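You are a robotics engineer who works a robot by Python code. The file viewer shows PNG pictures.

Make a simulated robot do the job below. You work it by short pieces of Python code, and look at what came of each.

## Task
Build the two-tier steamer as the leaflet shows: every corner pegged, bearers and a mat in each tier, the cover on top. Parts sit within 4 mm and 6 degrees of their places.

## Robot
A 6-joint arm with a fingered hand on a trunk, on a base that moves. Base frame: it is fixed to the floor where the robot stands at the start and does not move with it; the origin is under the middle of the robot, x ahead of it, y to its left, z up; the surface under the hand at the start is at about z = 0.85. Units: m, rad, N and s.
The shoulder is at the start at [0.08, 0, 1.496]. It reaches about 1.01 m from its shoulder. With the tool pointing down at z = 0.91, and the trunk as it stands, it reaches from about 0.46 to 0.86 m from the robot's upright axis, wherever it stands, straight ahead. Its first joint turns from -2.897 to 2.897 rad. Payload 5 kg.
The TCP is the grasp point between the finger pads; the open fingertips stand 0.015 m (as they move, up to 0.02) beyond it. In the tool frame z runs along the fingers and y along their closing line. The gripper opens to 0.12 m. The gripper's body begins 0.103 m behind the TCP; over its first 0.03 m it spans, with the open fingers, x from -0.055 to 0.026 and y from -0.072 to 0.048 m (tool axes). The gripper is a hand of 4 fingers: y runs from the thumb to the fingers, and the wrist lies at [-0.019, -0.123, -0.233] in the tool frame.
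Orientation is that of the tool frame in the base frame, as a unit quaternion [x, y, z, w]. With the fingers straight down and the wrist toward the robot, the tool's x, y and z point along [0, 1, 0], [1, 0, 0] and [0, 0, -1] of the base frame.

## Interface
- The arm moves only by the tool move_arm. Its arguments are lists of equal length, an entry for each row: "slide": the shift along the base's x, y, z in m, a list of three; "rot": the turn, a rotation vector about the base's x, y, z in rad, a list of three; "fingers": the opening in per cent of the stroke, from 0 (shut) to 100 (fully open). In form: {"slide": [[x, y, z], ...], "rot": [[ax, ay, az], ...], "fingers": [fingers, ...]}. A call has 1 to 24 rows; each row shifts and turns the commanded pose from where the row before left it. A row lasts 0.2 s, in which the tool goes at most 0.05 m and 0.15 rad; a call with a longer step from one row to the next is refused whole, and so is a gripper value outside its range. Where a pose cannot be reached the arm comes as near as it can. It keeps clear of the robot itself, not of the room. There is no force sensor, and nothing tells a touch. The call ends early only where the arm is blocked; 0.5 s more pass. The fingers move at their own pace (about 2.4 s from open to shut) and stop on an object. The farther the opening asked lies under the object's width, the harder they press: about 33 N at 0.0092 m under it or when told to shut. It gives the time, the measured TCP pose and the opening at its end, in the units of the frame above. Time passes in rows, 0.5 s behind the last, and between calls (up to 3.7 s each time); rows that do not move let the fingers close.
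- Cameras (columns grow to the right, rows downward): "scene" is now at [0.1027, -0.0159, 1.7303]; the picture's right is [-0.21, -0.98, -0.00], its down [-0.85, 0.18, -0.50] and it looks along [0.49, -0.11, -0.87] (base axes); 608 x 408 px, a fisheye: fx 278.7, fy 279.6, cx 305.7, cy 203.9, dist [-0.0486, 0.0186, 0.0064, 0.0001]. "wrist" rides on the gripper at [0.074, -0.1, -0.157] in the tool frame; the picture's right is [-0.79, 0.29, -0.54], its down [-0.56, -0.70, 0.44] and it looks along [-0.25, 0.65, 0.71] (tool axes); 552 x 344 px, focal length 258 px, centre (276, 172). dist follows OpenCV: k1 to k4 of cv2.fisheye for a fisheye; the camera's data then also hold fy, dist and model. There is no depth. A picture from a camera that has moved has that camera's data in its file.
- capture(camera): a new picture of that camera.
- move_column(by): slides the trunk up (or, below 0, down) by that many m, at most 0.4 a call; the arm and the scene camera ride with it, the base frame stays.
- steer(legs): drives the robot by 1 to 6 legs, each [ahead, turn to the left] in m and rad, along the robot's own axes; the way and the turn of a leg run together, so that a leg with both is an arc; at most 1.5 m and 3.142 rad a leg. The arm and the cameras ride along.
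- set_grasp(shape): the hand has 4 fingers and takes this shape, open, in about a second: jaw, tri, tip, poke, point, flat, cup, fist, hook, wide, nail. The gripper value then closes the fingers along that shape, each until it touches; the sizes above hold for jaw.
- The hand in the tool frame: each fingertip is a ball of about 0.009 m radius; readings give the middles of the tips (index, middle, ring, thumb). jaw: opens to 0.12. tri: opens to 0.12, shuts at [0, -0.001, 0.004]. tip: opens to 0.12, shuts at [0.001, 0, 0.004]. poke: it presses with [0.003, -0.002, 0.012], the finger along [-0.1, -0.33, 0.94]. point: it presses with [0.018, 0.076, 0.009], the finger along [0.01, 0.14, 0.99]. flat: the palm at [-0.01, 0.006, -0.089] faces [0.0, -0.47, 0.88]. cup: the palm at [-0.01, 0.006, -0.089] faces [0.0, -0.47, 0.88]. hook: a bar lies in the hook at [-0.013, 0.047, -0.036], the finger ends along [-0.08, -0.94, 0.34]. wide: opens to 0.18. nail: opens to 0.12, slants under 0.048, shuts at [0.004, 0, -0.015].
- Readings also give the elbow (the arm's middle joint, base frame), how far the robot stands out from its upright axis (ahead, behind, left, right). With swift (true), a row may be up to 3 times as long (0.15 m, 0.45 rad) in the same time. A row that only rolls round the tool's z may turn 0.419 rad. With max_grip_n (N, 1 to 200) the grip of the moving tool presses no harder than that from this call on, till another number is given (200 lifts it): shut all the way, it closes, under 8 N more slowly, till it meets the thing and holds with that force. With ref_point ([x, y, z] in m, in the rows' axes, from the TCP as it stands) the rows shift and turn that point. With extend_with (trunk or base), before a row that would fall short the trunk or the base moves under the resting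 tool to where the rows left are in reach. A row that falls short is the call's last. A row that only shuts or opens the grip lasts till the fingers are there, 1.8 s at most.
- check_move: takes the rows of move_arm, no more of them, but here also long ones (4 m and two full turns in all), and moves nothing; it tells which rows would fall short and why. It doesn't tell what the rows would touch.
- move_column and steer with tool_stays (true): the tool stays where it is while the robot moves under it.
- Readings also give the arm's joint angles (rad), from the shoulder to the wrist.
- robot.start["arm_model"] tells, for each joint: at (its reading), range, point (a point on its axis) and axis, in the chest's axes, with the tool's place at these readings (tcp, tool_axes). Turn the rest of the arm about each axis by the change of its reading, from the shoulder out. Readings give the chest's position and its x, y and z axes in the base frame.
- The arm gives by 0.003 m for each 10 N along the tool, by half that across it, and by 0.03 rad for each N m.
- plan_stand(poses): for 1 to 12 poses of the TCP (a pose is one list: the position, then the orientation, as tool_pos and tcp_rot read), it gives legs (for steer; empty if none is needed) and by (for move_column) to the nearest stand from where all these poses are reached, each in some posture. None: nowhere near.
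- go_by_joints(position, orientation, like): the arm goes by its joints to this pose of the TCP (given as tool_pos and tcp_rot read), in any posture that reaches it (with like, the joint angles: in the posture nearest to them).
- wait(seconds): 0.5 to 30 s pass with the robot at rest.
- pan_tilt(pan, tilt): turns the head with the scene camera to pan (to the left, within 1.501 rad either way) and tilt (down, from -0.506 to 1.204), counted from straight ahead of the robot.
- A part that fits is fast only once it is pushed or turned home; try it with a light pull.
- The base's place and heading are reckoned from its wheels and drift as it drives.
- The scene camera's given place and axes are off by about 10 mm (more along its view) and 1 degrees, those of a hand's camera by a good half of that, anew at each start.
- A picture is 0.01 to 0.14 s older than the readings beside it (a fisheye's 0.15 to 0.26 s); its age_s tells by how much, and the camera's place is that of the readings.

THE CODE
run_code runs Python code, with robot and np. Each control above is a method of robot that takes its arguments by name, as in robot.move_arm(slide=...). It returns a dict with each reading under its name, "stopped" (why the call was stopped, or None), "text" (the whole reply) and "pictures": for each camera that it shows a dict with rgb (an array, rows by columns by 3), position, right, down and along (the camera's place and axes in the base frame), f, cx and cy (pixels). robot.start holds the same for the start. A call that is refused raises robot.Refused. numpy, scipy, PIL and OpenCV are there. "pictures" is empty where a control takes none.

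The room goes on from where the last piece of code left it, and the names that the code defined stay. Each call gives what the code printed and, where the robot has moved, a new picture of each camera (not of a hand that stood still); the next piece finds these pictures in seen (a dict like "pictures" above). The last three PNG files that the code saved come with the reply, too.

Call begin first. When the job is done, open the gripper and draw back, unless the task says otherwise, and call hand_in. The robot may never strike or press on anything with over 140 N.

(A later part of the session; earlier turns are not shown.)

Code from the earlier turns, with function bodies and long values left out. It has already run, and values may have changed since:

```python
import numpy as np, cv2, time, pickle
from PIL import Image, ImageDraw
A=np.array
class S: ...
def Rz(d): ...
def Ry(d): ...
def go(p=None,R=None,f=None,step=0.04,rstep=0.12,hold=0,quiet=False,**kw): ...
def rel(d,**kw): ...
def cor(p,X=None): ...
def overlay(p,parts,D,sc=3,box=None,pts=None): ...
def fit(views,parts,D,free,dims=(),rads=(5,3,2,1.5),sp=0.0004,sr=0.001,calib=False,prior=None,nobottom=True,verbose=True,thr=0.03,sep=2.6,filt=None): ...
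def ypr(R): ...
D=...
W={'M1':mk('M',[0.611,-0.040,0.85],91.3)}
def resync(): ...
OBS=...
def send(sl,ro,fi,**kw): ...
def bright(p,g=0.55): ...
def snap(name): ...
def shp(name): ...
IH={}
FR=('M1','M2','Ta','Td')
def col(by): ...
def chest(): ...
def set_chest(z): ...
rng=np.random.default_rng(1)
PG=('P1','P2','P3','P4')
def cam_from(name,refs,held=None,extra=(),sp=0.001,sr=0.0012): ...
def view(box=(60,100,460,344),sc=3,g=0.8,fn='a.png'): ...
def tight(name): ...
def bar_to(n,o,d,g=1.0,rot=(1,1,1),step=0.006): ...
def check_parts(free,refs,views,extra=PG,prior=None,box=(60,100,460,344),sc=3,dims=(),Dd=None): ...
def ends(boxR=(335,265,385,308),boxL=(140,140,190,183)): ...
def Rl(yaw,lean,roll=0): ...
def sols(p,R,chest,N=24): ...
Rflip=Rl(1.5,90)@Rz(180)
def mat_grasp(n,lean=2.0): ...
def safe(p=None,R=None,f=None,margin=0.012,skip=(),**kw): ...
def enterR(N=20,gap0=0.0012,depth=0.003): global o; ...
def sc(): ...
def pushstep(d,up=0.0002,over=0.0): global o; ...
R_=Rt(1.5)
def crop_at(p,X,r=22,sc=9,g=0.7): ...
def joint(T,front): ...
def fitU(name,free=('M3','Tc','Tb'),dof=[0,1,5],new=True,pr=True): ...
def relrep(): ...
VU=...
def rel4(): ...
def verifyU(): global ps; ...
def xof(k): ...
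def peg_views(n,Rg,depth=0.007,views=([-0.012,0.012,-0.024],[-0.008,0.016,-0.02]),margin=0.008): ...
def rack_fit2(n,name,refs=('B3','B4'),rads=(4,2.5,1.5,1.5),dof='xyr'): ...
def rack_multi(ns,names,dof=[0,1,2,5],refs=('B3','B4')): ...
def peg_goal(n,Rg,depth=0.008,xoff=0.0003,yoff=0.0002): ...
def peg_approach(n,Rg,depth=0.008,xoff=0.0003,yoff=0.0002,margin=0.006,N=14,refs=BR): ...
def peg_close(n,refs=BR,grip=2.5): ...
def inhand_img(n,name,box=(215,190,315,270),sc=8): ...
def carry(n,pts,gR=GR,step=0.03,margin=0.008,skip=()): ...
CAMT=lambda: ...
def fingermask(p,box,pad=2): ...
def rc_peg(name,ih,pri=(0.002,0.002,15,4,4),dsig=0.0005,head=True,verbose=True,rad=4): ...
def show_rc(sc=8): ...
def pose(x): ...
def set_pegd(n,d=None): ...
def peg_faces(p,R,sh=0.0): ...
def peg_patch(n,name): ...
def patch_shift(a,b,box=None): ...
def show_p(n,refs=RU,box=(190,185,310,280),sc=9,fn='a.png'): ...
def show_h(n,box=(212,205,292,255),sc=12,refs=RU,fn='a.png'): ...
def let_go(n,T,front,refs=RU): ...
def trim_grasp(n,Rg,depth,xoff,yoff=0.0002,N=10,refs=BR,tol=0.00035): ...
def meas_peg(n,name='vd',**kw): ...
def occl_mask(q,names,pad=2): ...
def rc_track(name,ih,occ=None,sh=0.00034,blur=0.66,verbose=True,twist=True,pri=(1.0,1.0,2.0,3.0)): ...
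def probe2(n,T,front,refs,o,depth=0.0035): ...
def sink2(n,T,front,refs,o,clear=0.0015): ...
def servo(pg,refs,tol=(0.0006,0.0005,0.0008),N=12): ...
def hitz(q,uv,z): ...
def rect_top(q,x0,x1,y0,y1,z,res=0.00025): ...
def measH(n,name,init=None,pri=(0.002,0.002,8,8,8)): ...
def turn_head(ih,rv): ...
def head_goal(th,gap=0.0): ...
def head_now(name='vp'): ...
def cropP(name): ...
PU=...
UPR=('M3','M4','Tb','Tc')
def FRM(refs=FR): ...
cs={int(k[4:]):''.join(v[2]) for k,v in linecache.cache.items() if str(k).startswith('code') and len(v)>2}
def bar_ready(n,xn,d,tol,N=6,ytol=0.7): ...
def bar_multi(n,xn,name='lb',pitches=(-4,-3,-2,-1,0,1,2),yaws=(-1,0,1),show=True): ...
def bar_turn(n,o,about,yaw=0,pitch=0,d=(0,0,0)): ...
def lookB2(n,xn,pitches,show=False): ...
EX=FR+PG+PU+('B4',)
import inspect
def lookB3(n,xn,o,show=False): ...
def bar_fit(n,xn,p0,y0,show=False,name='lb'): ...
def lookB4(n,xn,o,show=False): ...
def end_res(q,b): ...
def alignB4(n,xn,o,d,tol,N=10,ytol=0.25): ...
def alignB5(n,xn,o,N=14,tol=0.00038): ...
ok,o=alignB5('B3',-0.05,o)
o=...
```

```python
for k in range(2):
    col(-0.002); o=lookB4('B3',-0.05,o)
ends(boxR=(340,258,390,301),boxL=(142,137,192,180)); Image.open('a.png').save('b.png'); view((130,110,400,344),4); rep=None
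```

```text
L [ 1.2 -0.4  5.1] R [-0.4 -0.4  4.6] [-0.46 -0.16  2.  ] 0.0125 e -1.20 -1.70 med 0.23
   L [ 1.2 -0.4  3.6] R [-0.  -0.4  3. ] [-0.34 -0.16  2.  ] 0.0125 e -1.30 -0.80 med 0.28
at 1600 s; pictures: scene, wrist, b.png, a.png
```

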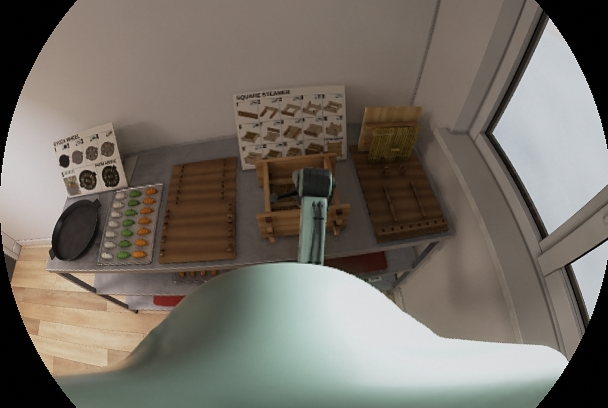

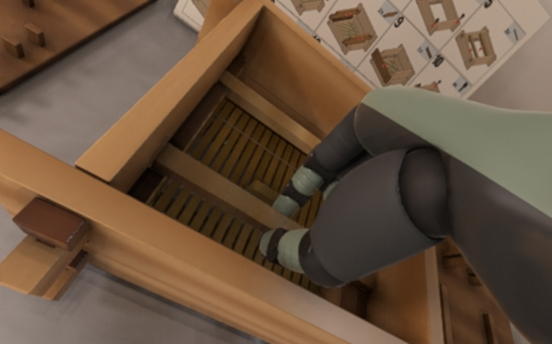

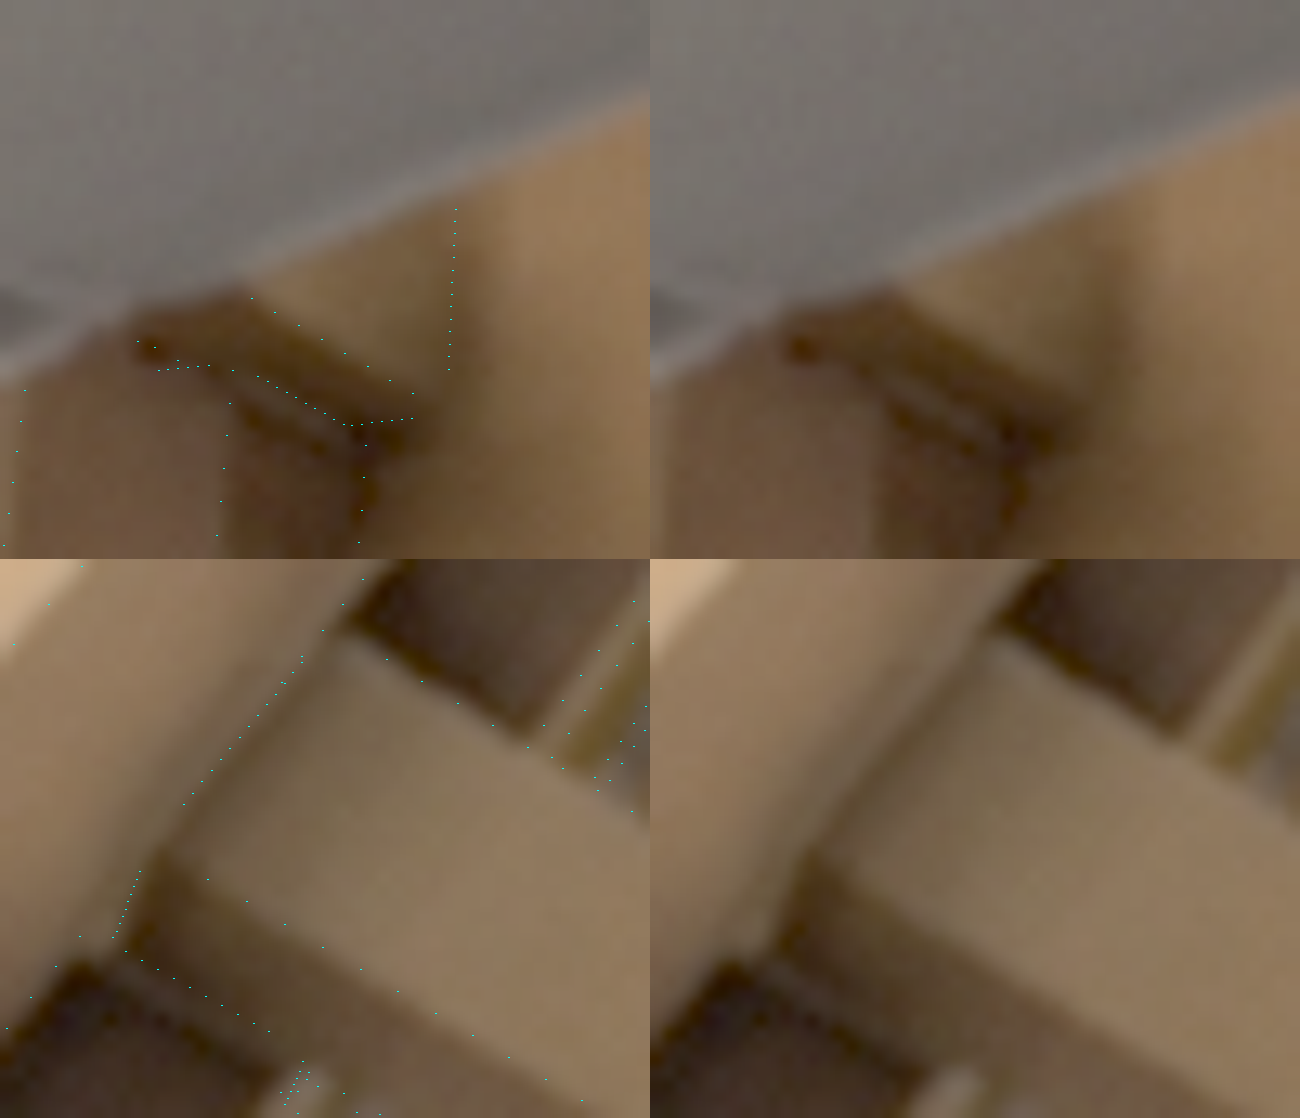

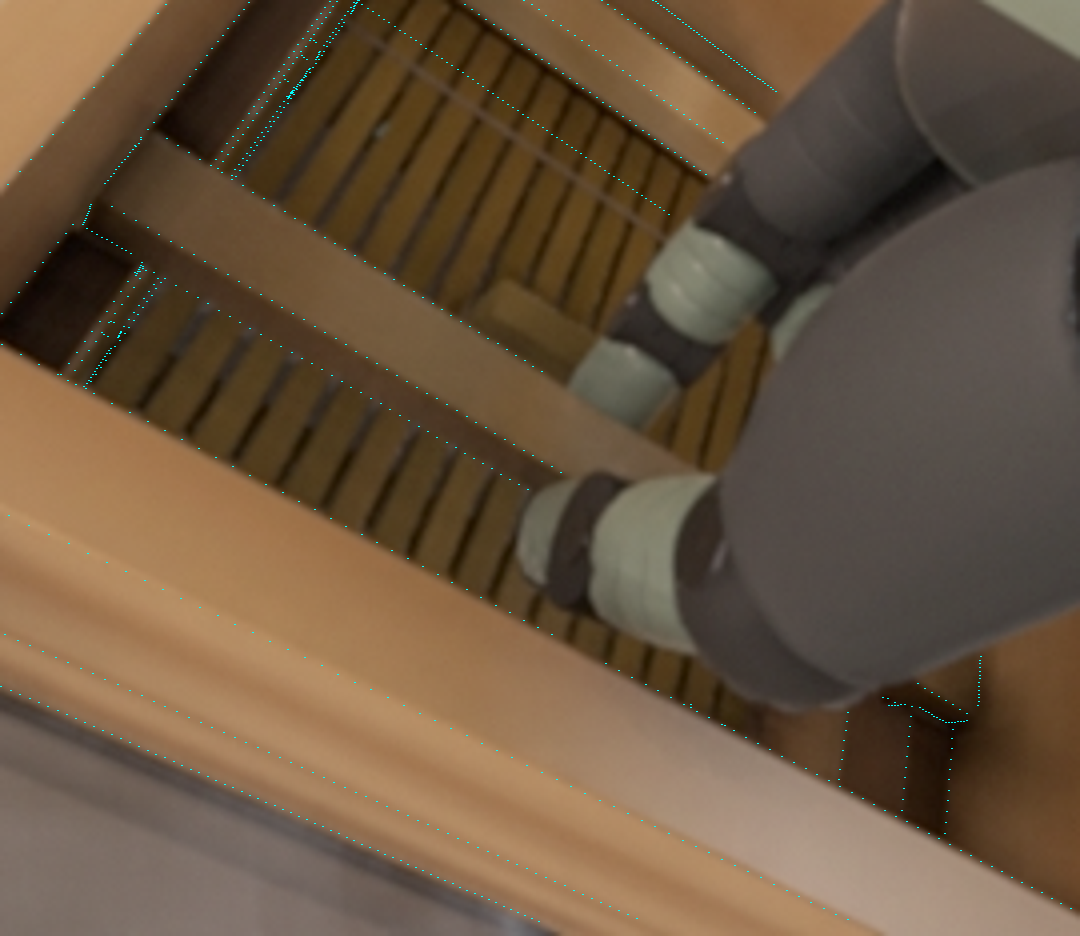

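```python
col(-0.001); o=lookB4('B3',-0.05,o)
send([[0,0,0]]*4,[[0,0,0]]*4,[16]*4); print(S.w,S.ft[[0,3]]); S.held=None; IH.pop('B3',None)
snap('lb'); tight('lb'); c,Rm=FRM(UPR); W['B3']['p']=c+Rm@A([-0.05,0,0.010]); W['B3']['R']=Rm@Rz(90)
S.pv,S.Wr=cam_from('lb',UPR,extra=EX+('B3',)); view((130,110,400,344),4); print(chest())
```

```text
L [ 1.2 -0.4  2. ] R [-0.  -0.4  1.4] [-0.37 -0.16  2.  ] 0.0125 e -1.30 -0.80 med 0.26
0.0214 [[ 0.0009  0.0189  0.0057]
 [ 0.0002 -0.0203  0.0037]]
1.4386
at 1603 s; pictures: scene, wrist, a.png
```

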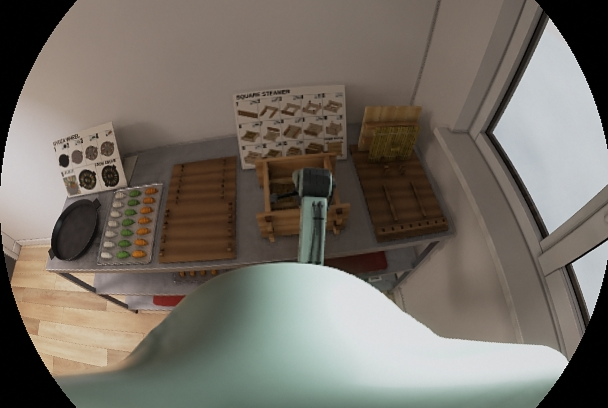

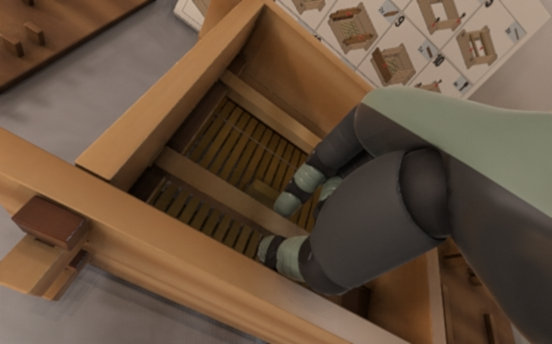

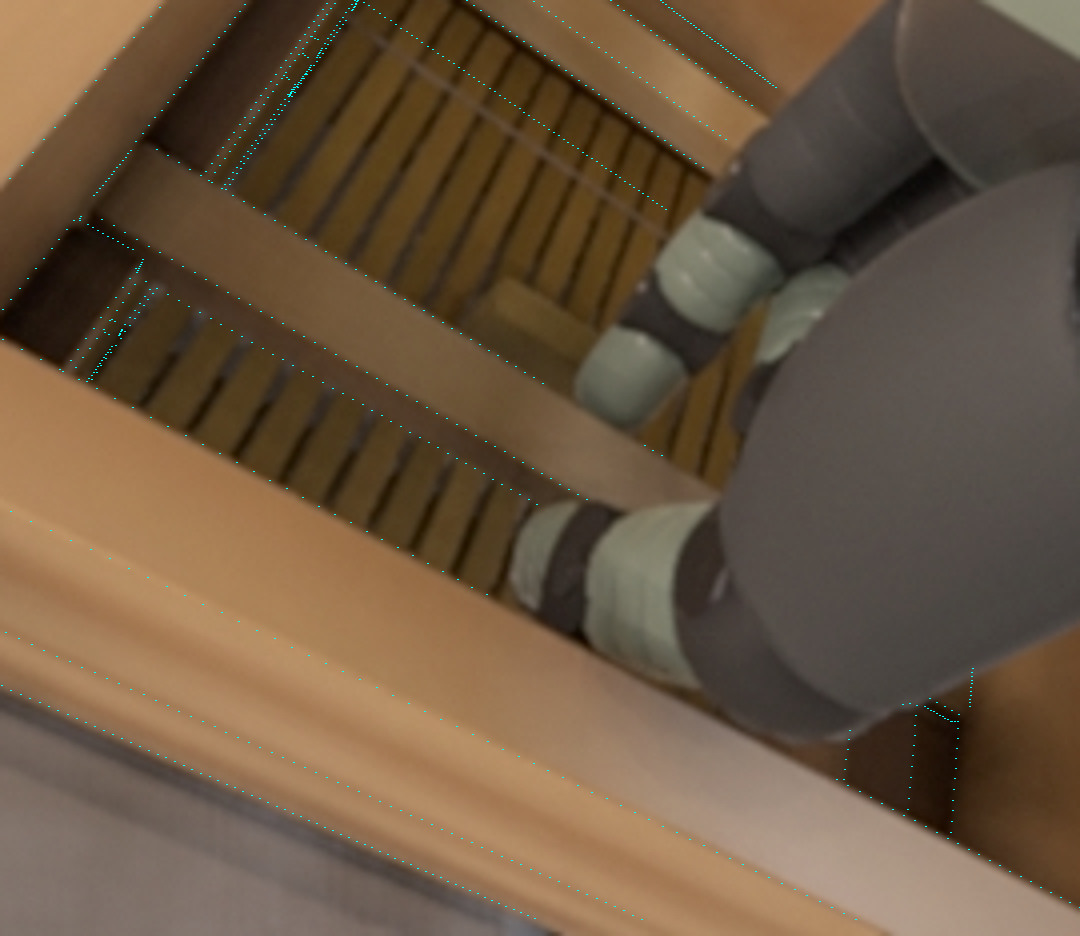

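```python
col(0.02); col(0.06); rel([0,0,0.03],step=0.015,hold=2,quiet=True)
S.xn=None
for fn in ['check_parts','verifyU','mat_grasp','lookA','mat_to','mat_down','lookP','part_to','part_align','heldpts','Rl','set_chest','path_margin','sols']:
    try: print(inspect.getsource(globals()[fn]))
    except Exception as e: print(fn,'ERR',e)
print(VU)
```

```text
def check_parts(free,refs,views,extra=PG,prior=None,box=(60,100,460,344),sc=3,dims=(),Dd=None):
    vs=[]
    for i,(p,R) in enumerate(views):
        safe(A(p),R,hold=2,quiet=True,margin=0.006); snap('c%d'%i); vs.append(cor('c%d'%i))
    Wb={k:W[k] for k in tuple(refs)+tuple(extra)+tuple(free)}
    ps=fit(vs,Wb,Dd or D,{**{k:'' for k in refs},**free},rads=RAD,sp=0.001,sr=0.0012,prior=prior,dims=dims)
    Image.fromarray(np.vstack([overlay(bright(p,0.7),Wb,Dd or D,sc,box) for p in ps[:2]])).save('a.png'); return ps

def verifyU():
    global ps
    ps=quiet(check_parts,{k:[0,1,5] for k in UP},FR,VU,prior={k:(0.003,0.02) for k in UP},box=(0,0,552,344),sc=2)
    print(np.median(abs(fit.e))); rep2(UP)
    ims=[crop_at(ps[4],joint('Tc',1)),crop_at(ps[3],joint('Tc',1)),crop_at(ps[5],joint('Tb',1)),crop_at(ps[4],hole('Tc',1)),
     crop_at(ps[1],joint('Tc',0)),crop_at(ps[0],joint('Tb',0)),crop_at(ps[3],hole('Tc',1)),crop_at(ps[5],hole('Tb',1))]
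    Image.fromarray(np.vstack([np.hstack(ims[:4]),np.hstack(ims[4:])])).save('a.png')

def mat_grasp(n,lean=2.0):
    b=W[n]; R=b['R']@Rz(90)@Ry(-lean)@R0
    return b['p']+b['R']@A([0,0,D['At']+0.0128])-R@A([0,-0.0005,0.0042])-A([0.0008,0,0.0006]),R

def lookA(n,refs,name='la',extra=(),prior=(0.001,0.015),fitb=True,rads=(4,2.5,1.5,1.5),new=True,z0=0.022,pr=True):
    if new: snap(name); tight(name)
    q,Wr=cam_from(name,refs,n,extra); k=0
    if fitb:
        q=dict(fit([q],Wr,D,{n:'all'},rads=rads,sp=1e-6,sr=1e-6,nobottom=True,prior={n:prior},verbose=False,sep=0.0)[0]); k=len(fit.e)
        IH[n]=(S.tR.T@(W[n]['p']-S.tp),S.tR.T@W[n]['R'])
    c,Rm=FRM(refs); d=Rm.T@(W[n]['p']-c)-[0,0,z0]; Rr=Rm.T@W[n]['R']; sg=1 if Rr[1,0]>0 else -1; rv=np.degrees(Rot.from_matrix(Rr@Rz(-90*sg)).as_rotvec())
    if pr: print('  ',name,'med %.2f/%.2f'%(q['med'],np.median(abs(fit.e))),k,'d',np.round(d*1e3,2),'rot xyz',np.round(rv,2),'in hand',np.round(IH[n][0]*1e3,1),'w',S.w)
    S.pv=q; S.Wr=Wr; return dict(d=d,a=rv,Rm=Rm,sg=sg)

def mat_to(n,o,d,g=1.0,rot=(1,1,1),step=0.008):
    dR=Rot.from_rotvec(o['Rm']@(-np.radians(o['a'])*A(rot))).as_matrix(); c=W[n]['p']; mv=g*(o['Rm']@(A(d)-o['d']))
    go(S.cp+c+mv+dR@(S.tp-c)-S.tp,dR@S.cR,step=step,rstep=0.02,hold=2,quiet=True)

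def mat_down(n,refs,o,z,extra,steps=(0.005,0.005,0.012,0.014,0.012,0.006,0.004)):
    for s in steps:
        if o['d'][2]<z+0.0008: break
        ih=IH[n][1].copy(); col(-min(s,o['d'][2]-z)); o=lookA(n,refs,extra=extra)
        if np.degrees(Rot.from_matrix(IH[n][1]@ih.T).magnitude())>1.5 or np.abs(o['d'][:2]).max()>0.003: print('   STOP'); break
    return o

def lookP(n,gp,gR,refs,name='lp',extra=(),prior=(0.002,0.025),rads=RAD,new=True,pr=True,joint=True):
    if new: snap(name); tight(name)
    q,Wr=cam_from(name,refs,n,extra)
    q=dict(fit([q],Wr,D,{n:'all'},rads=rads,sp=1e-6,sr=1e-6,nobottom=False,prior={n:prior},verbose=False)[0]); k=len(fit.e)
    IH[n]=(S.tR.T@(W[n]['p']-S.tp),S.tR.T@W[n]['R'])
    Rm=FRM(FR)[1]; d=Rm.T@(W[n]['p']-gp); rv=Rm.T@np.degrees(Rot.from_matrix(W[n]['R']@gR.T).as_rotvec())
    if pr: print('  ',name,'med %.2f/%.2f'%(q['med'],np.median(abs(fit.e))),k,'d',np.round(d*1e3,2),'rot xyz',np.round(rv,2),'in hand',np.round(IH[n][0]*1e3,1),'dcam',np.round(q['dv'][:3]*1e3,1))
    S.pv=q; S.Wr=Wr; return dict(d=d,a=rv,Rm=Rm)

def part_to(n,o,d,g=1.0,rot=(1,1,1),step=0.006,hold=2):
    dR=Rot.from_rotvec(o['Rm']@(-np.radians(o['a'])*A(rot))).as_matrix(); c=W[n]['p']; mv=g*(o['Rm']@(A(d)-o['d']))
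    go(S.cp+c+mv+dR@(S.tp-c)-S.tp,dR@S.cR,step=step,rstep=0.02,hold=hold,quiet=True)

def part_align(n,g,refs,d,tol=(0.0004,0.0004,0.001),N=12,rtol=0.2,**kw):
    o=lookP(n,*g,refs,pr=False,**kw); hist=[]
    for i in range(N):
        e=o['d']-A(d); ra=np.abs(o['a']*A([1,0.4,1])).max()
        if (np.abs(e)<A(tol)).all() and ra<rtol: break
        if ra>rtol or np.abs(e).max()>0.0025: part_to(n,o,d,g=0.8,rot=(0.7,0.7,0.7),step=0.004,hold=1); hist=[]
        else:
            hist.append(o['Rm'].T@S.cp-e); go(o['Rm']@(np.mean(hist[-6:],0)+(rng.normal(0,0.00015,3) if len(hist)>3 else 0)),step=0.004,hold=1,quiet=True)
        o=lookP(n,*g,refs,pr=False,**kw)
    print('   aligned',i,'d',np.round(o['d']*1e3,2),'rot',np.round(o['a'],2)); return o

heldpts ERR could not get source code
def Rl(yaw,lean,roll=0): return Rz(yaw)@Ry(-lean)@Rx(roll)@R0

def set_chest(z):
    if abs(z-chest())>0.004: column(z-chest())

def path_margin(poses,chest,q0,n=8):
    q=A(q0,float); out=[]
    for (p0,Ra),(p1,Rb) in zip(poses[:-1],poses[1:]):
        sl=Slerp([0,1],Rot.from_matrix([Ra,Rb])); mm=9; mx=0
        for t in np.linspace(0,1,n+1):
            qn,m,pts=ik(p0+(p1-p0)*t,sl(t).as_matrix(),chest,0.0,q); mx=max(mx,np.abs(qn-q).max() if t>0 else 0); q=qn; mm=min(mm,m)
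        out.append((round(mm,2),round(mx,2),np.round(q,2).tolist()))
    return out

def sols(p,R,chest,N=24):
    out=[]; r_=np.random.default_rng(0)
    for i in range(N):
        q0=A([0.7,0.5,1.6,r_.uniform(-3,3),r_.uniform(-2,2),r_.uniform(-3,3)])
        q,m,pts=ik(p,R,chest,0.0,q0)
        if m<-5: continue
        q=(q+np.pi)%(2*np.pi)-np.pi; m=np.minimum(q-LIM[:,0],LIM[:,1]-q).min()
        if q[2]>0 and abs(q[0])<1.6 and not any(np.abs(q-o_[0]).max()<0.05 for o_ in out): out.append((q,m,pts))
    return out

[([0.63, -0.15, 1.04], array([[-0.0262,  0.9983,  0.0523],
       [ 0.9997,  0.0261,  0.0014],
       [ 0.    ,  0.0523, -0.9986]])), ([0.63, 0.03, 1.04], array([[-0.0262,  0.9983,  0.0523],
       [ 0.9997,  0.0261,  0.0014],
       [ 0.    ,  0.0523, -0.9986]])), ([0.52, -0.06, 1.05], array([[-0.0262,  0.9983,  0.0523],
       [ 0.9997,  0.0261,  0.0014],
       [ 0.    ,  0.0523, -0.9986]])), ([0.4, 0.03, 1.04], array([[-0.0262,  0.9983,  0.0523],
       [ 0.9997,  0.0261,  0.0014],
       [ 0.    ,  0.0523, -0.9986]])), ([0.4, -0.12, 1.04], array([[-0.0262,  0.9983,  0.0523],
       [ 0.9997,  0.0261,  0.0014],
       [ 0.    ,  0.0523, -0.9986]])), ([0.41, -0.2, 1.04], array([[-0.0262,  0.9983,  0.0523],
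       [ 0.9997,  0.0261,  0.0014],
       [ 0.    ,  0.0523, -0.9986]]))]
at 1606 s; pictures: scene, wrist
```

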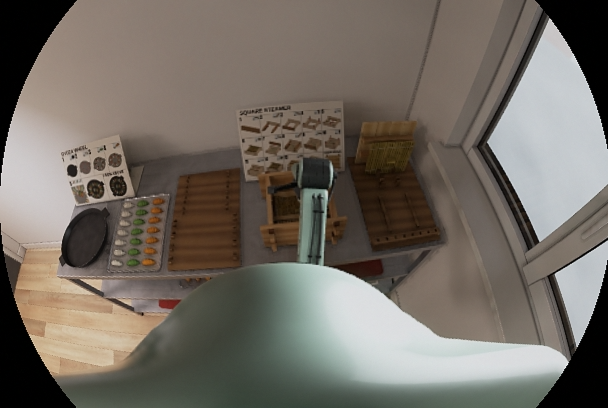

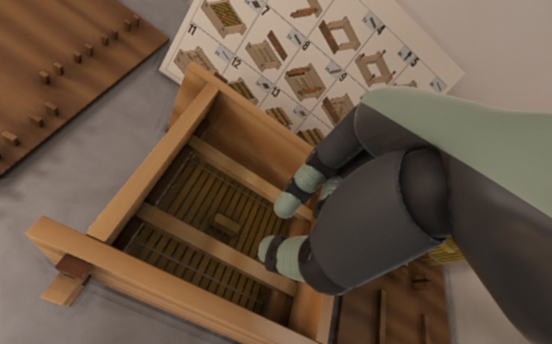

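```python
print(S.cp,chest())
VB=[([0.55,0.03,1.03],R_),([0.47,0.04,1.03],R_),([0.55,-0.09,1.03],R_),([0.46,-0.07,1.035],R_)]
ps=check_parts({'B3':'all','B4':'all'},UPR,VB,extra=FR+PG+PU,prior={k:(0.002,0.03) for k in ('B3','B4')},box=(100,100,500,344),sc=3)
c,Rm=FRM(UPR)
for k in ('B3','B4'): print(k,np.round(Rm.T@(W[k]['p']-c)*1e3,2),np.round(ypr(Rm.T@W[k]['R']),2))
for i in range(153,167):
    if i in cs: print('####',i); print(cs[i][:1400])
```

```text
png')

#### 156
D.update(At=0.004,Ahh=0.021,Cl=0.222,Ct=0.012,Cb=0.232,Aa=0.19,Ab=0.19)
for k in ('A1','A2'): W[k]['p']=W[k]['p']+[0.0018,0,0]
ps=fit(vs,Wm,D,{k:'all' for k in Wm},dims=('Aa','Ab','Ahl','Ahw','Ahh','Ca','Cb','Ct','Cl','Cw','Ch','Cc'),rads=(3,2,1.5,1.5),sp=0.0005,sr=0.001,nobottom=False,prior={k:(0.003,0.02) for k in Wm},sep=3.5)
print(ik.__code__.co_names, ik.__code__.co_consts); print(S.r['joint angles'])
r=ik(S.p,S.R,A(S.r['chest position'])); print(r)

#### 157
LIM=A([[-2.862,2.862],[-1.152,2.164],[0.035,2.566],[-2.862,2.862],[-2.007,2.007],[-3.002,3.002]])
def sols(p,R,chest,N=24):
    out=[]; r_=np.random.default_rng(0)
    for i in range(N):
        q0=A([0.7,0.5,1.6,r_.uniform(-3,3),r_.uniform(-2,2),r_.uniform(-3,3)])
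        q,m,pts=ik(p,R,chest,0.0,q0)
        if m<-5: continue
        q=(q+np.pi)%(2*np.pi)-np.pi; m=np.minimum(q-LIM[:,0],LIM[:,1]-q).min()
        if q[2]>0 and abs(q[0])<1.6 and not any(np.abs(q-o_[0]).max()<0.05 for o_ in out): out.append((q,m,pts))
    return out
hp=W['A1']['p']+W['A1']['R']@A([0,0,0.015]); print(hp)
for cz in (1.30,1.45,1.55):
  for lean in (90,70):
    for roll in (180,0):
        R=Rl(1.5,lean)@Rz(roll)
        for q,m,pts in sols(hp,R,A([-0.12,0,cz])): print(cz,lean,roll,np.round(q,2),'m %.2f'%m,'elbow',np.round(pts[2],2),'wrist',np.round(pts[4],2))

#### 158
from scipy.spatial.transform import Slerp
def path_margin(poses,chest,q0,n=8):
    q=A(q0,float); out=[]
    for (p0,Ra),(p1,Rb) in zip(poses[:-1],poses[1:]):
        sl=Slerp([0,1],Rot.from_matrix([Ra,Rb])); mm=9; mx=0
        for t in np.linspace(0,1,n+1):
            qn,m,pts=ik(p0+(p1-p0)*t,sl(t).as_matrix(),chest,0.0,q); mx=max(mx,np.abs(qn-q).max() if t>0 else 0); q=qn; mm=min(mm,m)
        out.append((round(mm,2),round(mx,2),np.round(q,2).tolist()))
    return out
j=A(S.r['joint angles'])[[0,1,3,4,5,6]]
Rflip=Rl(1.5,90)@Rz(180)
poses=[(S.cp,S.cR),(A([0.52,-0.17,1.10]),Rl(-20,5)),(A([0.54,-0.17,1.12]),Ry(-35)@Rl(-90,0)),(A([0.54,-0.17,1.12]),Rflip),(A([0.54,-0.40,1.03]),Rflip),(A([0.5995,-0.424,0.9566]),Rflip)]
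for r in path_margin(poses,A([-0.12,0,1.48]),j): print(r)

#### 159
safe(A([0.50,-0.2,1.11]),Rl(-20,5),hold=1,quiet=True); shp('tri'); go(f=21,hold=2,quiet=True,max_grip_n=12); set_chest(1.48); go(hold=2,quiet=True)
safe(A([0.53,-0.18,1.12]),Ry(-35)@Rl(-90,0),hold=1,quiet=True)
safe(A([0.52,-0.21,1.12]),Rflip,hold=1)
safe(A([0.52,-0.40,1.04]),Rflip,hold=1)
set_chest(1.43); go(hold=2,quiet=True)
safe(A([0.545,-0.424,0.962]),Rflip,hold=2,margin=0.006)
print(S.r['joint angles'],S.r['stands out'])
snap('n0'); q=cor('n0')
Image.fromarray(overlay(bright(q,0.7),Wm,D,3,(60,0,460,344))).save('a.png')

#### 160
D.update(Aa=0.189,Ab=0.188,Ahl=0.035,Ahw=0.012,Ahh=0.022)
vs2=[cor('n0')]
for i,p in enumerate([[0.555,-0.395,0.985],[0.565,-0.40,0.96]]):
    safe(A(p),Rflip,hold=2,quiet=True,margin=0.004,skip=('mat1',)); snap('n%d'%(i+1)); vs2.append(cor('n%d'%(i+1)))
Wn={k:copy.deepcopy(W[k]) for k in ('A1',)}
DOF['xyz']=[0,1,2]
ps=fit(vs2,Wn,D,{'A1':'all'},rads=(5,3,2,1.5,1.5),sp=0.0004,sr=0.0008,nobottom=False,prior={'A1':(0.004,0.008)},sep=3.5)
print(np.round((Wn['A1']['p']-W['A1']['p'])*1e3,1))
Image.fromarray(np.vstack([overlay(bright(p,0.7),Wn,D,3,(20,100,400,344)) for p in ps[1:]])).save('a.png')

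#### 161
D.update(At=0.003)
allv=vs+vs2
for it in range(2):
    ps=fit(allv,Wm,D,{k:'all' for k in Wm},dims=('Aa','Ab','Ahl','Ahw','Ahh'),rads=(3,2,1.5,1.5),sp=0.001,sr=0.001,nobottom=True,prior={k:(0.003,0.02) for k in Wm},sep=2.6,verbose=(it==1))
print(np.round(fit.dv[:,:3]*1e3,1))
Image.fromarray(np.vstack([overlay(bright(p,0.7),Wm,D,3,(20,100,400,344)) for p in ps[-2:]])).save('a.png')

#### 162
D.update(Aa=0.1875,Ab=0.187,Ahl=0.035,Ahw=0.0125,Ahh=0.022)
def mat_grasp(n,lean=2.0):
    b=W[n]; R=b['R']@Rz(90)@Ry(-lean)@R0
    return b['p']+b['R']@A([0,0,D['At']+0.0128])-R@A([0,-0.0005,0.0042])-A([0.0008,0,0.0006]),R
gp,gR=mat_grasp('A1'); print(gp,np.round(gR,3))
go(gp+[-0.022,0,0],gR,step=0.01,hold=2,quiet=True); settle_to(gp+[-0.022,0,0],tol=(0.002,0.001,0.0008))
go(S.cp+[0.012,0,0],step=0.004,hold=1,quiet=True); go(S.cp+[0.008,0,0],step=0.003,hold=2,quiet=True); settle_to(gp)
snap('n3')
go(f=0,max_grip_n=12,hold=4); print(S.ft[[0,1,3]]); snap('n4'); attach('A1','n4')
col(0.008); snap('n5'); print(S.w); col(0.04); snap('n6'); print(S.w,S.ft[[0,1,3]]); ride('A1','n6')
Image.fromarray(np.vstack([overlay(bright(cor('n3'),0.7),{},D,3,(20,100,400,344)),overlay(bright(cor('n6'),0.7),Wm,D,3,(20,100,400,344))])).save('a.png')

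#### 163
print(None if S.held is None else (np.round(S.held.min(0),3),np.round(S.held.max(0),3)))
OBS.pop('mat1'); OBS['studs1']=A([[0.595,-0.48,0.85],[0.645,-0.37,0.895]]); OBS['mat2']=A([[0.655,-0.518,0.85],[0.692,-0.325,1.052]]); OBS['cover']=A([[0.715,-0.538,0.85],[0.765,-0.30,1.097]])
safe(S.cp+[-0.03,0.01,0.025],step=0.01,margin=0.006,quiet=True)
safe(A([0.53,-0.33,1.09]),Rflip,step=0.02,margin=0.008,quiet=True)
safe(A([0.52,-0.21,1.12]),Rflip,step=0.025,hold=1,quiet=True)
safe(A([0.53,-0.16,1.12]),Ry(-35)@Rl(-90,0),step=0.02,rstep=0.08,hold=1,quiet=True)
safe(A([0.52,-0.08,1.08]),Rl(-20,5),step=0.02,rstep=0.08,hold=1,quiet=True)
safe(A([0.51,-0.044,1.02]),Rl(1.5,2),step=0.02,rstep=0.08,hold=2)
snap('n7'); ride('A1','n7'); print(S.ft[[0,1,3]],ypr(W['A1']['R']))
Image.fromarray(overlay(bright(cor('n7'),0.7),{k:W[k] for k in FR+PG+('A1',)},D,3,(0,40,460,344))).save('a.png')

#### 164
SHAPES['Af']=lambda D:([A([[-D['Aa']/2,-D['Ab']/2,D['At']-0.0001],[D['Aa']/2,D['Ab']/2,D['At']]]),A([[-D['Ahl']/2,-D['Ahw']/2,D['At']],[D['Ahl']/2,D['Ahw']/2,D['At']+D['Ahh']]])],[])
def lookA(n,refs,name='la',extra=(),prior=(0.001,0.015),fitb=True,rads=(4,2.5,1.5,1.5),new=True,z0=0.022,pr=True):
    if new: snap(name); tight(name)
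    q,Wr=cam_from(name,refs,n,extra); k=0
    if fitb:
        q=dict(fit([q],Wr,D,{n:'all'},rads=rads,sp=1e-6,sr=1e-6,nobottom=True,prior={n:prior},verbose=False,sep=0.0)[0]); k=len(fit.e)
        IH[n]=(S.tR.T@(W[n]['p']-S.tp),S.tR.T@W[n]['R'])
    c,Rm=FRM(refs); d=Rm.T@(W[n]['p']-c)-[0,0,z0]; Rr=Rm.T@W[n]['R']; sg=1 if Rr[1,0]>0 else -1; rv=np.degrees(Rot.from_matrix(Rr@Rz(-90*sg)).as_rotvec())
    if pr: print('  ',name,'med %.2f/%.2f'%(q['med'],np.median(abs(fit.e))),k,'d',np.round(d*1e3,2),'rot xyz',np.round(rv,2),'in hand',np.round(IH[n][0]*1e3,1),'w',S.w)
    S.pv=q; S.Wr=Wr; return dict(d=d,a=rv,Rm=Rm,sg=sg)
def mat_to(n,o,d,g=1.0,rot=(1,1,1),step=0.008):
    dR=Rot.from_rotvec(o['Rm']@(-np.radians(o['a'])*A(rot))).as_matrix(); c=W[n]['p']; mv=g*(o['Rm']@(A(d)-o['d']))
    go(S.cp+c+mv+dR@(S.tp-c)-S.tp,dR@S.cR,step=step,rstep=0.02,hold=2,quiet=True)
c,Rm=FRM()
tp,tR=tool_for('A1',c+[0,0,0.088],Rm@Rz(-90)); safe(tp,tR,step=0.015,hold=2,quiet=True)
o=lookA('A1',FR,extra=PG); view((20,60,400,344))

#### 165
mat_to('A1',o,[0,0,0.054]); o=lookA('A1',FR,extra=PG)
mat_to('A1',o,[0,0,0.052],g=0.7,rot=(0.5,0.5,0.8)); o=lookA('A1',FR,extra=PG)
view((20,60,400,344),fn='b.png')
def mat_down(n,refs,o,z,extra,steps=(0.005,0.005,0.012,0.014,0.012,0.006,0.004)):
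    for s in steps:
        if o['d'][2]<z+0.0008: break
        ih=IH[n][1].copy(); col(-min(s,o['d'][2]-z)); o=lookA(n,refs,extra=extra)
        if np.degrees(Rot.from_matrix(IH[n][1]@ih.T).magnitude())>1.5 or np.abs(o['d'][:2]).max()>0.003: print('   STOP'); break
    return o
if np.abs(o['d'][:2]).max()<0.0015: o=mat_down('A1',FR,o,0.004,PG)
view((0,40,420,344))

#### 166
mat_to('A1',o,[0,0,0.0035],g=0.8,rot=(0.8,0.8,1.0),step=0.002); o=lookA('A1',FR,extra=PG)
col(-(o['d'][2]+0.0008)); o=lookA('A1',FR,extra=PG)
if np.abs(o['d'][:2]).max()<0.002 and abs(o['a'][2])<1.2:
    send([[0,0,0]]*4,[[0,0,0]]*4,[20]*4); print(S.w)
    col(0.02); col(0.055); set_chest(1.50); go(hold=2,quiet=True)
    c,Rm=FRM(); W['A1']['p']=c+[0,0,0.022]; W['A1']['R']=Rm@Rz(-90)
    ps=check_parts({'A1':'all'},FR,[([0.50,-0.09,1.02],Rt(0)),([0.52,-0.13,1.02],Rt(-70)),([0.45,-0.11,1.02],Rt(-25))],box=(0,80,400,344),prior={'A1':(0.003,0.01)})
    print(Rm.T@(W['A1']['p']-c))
at 1612 s; pictures: scene, wrist, a.png
```

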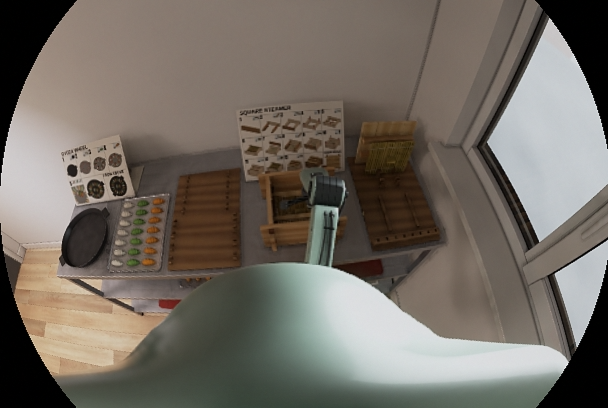

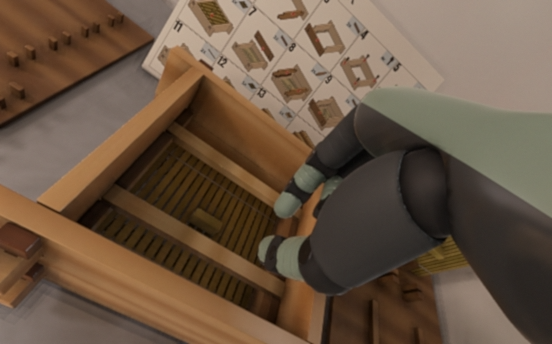

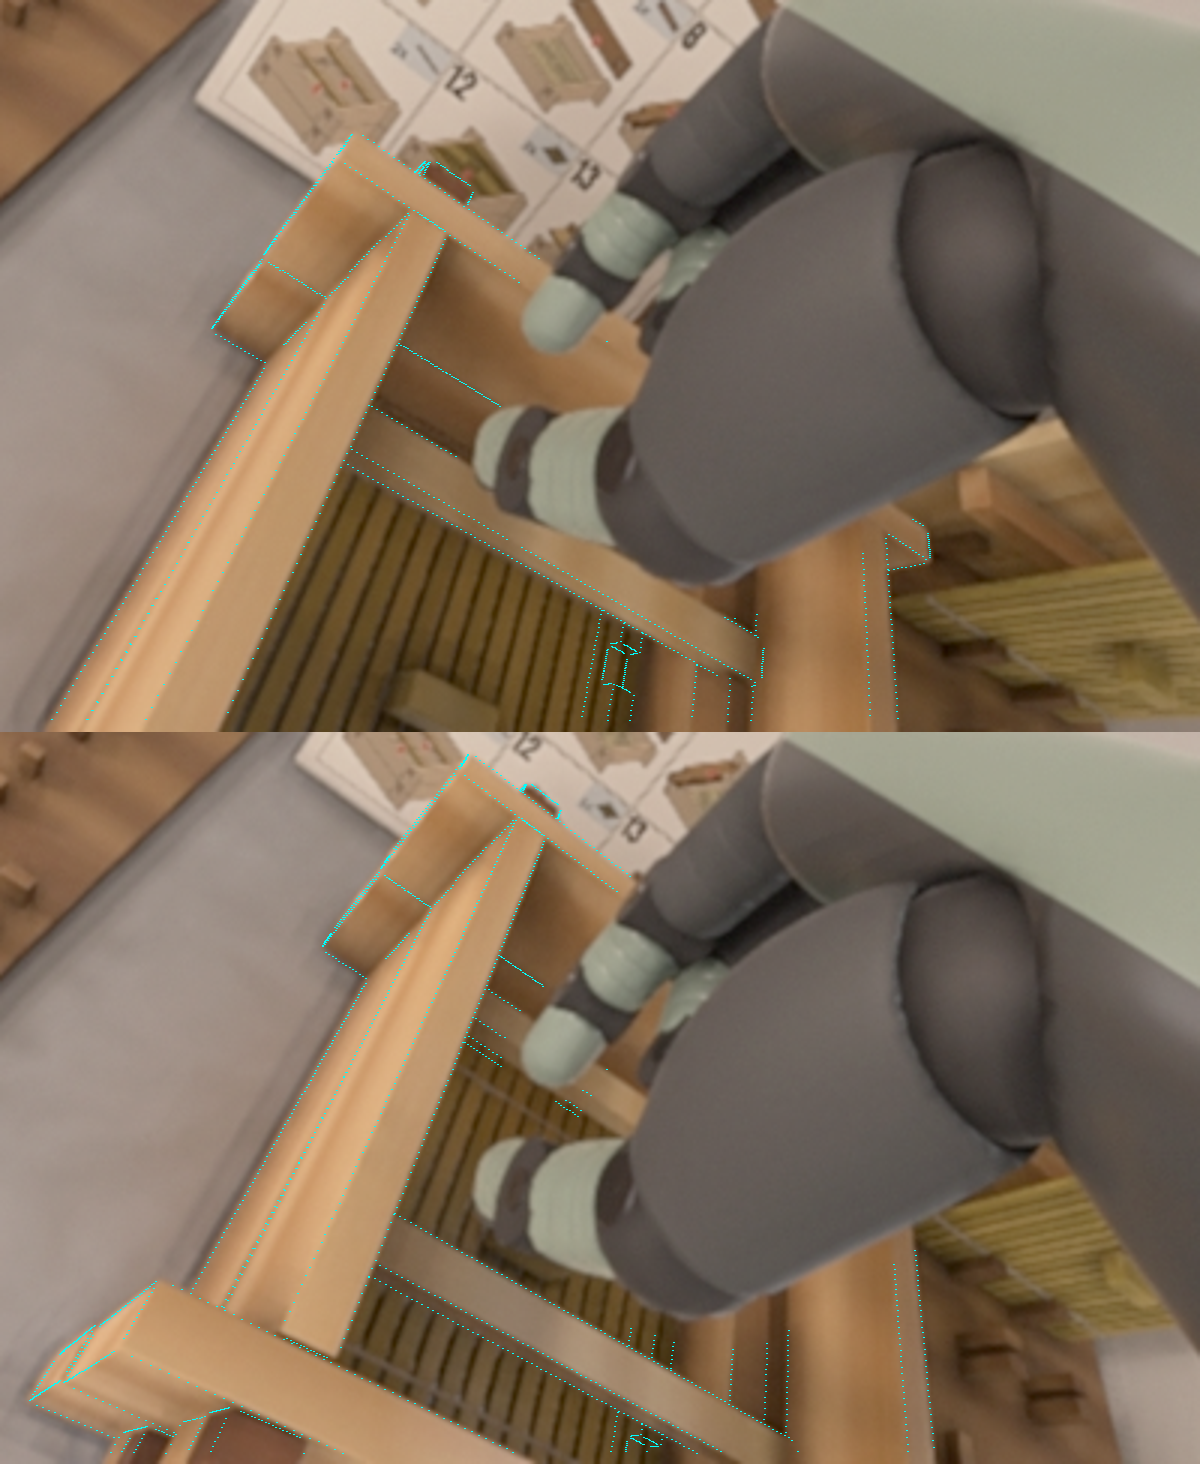

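```python
c,Rm=FRM(UPR)
for k in ('B3','B4'): print(k,np.round(Rm.T@(W[k]['p']-c)*1e3,2),np.round(ypr(Rm.T@W[k]['R']),2))
print(c,ypr(Rm),FRM(FR)[0],S.r['chest position'],S.r['stands out'])
for k,v in OBS.items(): print(k,np.round(v,3).tolist())
for k in ('A2','C'): print(k,W[k]['kind'],W[k]['p'],np.round(W[k]['R'],3))
gp,gR=mat_grasp('A2'); print(gp)
for cz in (1.30,1.36,1.43,1.48):
    for q,m,pts in sols(gp,gR,A([S.r['chest position'][0],0,cz])): print(cz,np.round(q,2),'m %.2f'%m,'elbow',np.round(pts[2],2),'wrist',np.round(pts[4],2))
```

```text
B3 [-50.35  -0.81  11.04] [89.22  0.86  0.25]
B4 [49.51  0.21 10.54] [89.08  0.75 -0.95]
[ 0.51   -0.0437  0.9207] [1.7362 0.     0.    ] [ 0.51   -0.0437  0.8507] [-0.1179, -0.0008, 1.5153] [0.631, 0.296, 0.338, 0.338]
table [[0.31, -0.58, 0.0], [0.9, 1.15, 0.851]]
wall [[0.9, -2.0, 0.0], [1.5, 2.0, 3.0]]
rwall [[-1.0, -1.5, 0.0], [1.5, -0.6, 1.085]]
sill [[-1.0, -1.0, 1.052], [0.66, -0.55, 1.088]]
window [[-1.0, -1.5, 0.0], [1.5, -0.7, 3.0]]
rwall2 [[0.6, -1.5, 0.0], [1.5, -0.59, 3.0]]
mat2 [[0.655, -0.518, 0.85], [0.692, -0.325, 1.052]]
cover [[0.715, -0.538, 0.85], [0.765, -0.3, 1.097]]
M1 [[0.6, -0.184, 0.85], [0.626, 0.1, 0.922]]
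pegs [[0.345, -0.57, 0.85], [0.398, -0.285, 0.888]]
tray [[0.3, 0.49, 0.85], [0.65, 1.1, 0.89]]
pizzaleaf [[0.58, 0.68, 0.85], [0.9, 1.1, 1.12]]
TR [[0.37, -0.16, 0.85], [0.655, -0.125, 0.922]]
lplate [[0.35, 0.19, 0.85], [0.78, 0.485, 0.878]]
TL [[0.364, 0.04, 0.85], [0.65, 0.072, 0.922]]
M2 [[0.39, -0.19, 0.85], [0.415, 0.1, 0.922]]
studs1 [[0.595, -0.48, 0.85], [0.645, -0.37, 0.895]]
M3 [[0.604, -0.184, 0.85], [0.626, 0.1, 0.992]]
TR2 [[0.37, -0.16, 0.85], [0.655, -0.125, 0.992]]
TL2 [[0.364, 0.04, 0.85], [0.65, 0.072, 0.992]]
M4 [[0.393, -0.19, 0.85], [0.418, 0.1, 0.992]]
A2 A [ 0.6844 -0.4213  0.9557] [[-0.02  -0.019 -1.   ]
 [ 1.     0.003 -0.02 ]
 [ 0.003 -1.     0.019]]
C C [ 0.7572 -0.4186  0.9783] [[-0.04   0.02  -0.999]
 [ 0.999  0.002 -0.04 ]
 [ 0.001 -1.    -0.02 ]]
[ 0.6626 -0.4217  0.9551]
1.3 [ 0.71  0.7   1.21  0.57 -1.24  2.42] m 0.58 elbow [ 0.18 -0.19  1.01] wrist [ 0.44 -0.41  1.09]
1.3 [ 0.71  0.7   1.21 -2.57  1.24 -0.72] m 0.29 elbow [ 0.18 -0.19  1.01] wrist [ 0.44 -0.41  1.09]
1.36 [ 0.71  0.67  1.08  0.61 -1.11  2.32] m 0.68 elbow [ 0.18 -0.18  1.07] wrist [ 0.44 -0.41  1.09]
1.36 [ 0.71  0.67  1.08 -2.54  1.11 -0.82] m 0.33 elbow [ 0.18 -0.18  1.07] wrist [ 0.44 -0.41  1.09]
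1.43 [ 0.71  0.68  0.86  0.68 -0.94  2.18] m 0.83 elbow [ 0.18 -0.19  1.14] wrist [ 0.44 -0.41  1.09]
1.43 [ 0.71  0.68  0.86 -2.46  0.94 -0.97] m 0.40 elbow [ 0.18 -0.19  1.14] wrist [ 0.44 -0.41  1.09]
1.48 [ 0.71  0.74  0.6   0.8  -0.79  2.  ] m 0.57 elbow [ 0.19 -0.2   1.21] wrist [ 0.44 -0.41  1.09]
1.48 [ 0.71  0.74  0.6  -2.34  0.79 -1.14] m 0.52 elbow [ 0.19 -0.2   1.21] wrist [ 0.44 -0.41  1.09]
at 1612 s; pictures: none, as the robot has not moved
```

```python
for k,x in (('B3',-0.05),('B4',0.05)): W[k]['p']=c+Rm@A([x,0,0.010]); W[k]['R']=Rz(91.5)
safe(A([0.50,-0.2,1.11]),Rl(-20,5),hold=1,quiet=True); shp('tri'); go(f=21,hold=2,quiet=True,max_grip_n=12); set_chest(1.48); go(hold=2,quiet=True)
safe(A([0.53,-0.18,1.12]),Ry(-35)@Rl(-90,0),hold=1,quiet=True)
safe(A([0.52,-0.21,1.12]),Rflip,hold=1)
safe(A([0.55,-0.40,1.04]),Rflip,hold=1)
set_chest(1.43); go(hold=2,quiet=True); col(-0.004); resync()
safe(A([0.60,-0.422,0.965]),Rflip,hold=2,margin=0.006)
print(S.r['joint angles'],S.r['stands out'])
snap('n0'); q=cor('n0'); Wm={k:W[k] for k in ('A2','C')}
Image.fromarray(overlay(bright(q,0.7),Wm,D,3,(20,0,460,344))).save('a.png')
```

```text
chest [-0.1196, 0.0001, 1.4819] elbow [0.1214, -0.0642, 1.1121]
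t 1618.3 p [ 0.501  -0.1956  1.1108] err mm [1.  4.4 0.8] rot err deg [ 0.01  0.14 -0.3 ] w 0.0226
t 1625.2 p [ 0.5178 -0.2115  1.1209] err mm [-2.2 -1.5  0.9] rot err deg [-0.06 -0.06  0.16] w 0.0226
t 1627.2 p [ 0.5489 -0.4002  1.0387] err mm [-1.1 -0.2 -1.3] rot err deg [ 0.  -0.   0.1] w 0.0225
chest [-0.1199, -0.0001, 1.4315] elbow [0.0941, -0.1446, 1.0732]
t 1629.1 p [ 0.5495 -0.4017  1.0379] err mm [-0.5 -1.7 -2.1] rot err deg [-0.11 -0.    0.22] w 0.0225
t 1631.5 p [ 0.5976 -0.4195  0.9643] err mm [-2.4  2.5 -0.7] rot err deg [ 0.   -0.23 -0.12] w 0.0225
[0.791, 0.503, 0.0, 1.169, 0.728, -1.063, 2.166] [0.734, 0.296, 0.338, 0.515]
at 1632 s; pictures: scene, wrist, a.png
```

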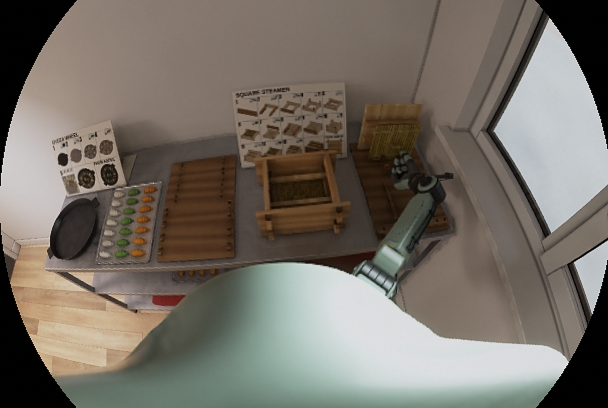

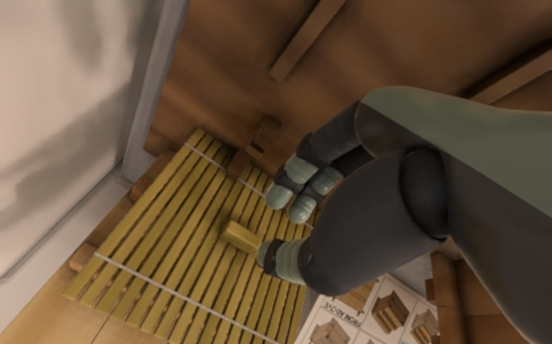

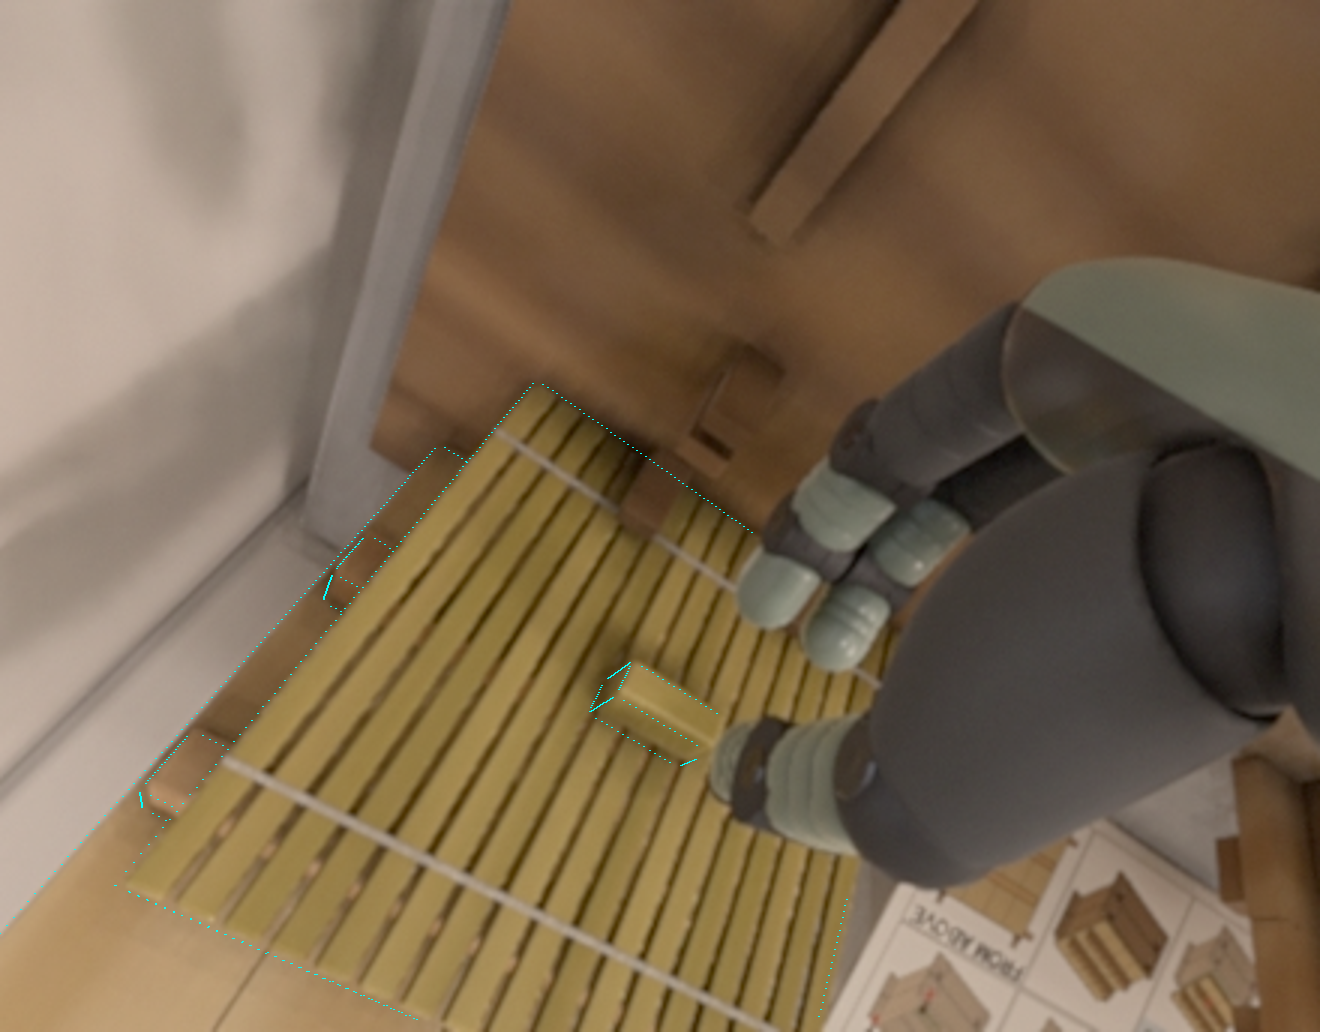

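```python
import copy
vs2=[cor('n0')]
for i,p in enumerate([[0.615,-0.395,0.985],[0.628,-0.40,0.96],[0.63,-0.422,0.957]]):
    safe(A(p),Rflip,hold=2,quiet=True,margin=0.004,skip=('mat2',)); snap('n%d'%(i+1)); tight('n%d'%(i+1)); vs2.append(cor('n%d'%(i+1)))
Wn={k:copy.deepcopy(W[k]) for k in ('A2',)}
ps=fit(vs2,Wn,D,{'A2':'all'},rads=(4,3,2,1.5,1.5),sp=0.0004,sr=0.0008,nobottom=True,prior={'A2':(0.004,0.008)},sep=2.6)
print(np.round((Wn['A2']['p']-W['A2']['p'])*1e3,1), np.round(fit.dv[:,:3]*1e3,1))
Image.fromarray(np.vstack([overlay(bright(p,0.7),Wn,D,3,(20,100,400,344)) for p in ps[2:]])).save('a.png')
```

```text
(aim offset [-3.   5.7 -1.7] mm, no stop)
fit: n 557 med|e| 0.31 px inl 0.79
   A2 p [ 683.7 -421.4  954.6] ypr [ 91.99  -0.14 -89.79] sd [0.3 0.2 0.3] [0.1  0.16 0.18] n 557
[-0.7 -0.  -1.1] [[-0.  -0.4 -0.3]
 [ 0.1  0.5 -0.1]
 [-0.2 -0.3  0. ]
 [ 0.2  0.3  0.4]]
at 1634 s; pictures: scene, wrist, a.png
```

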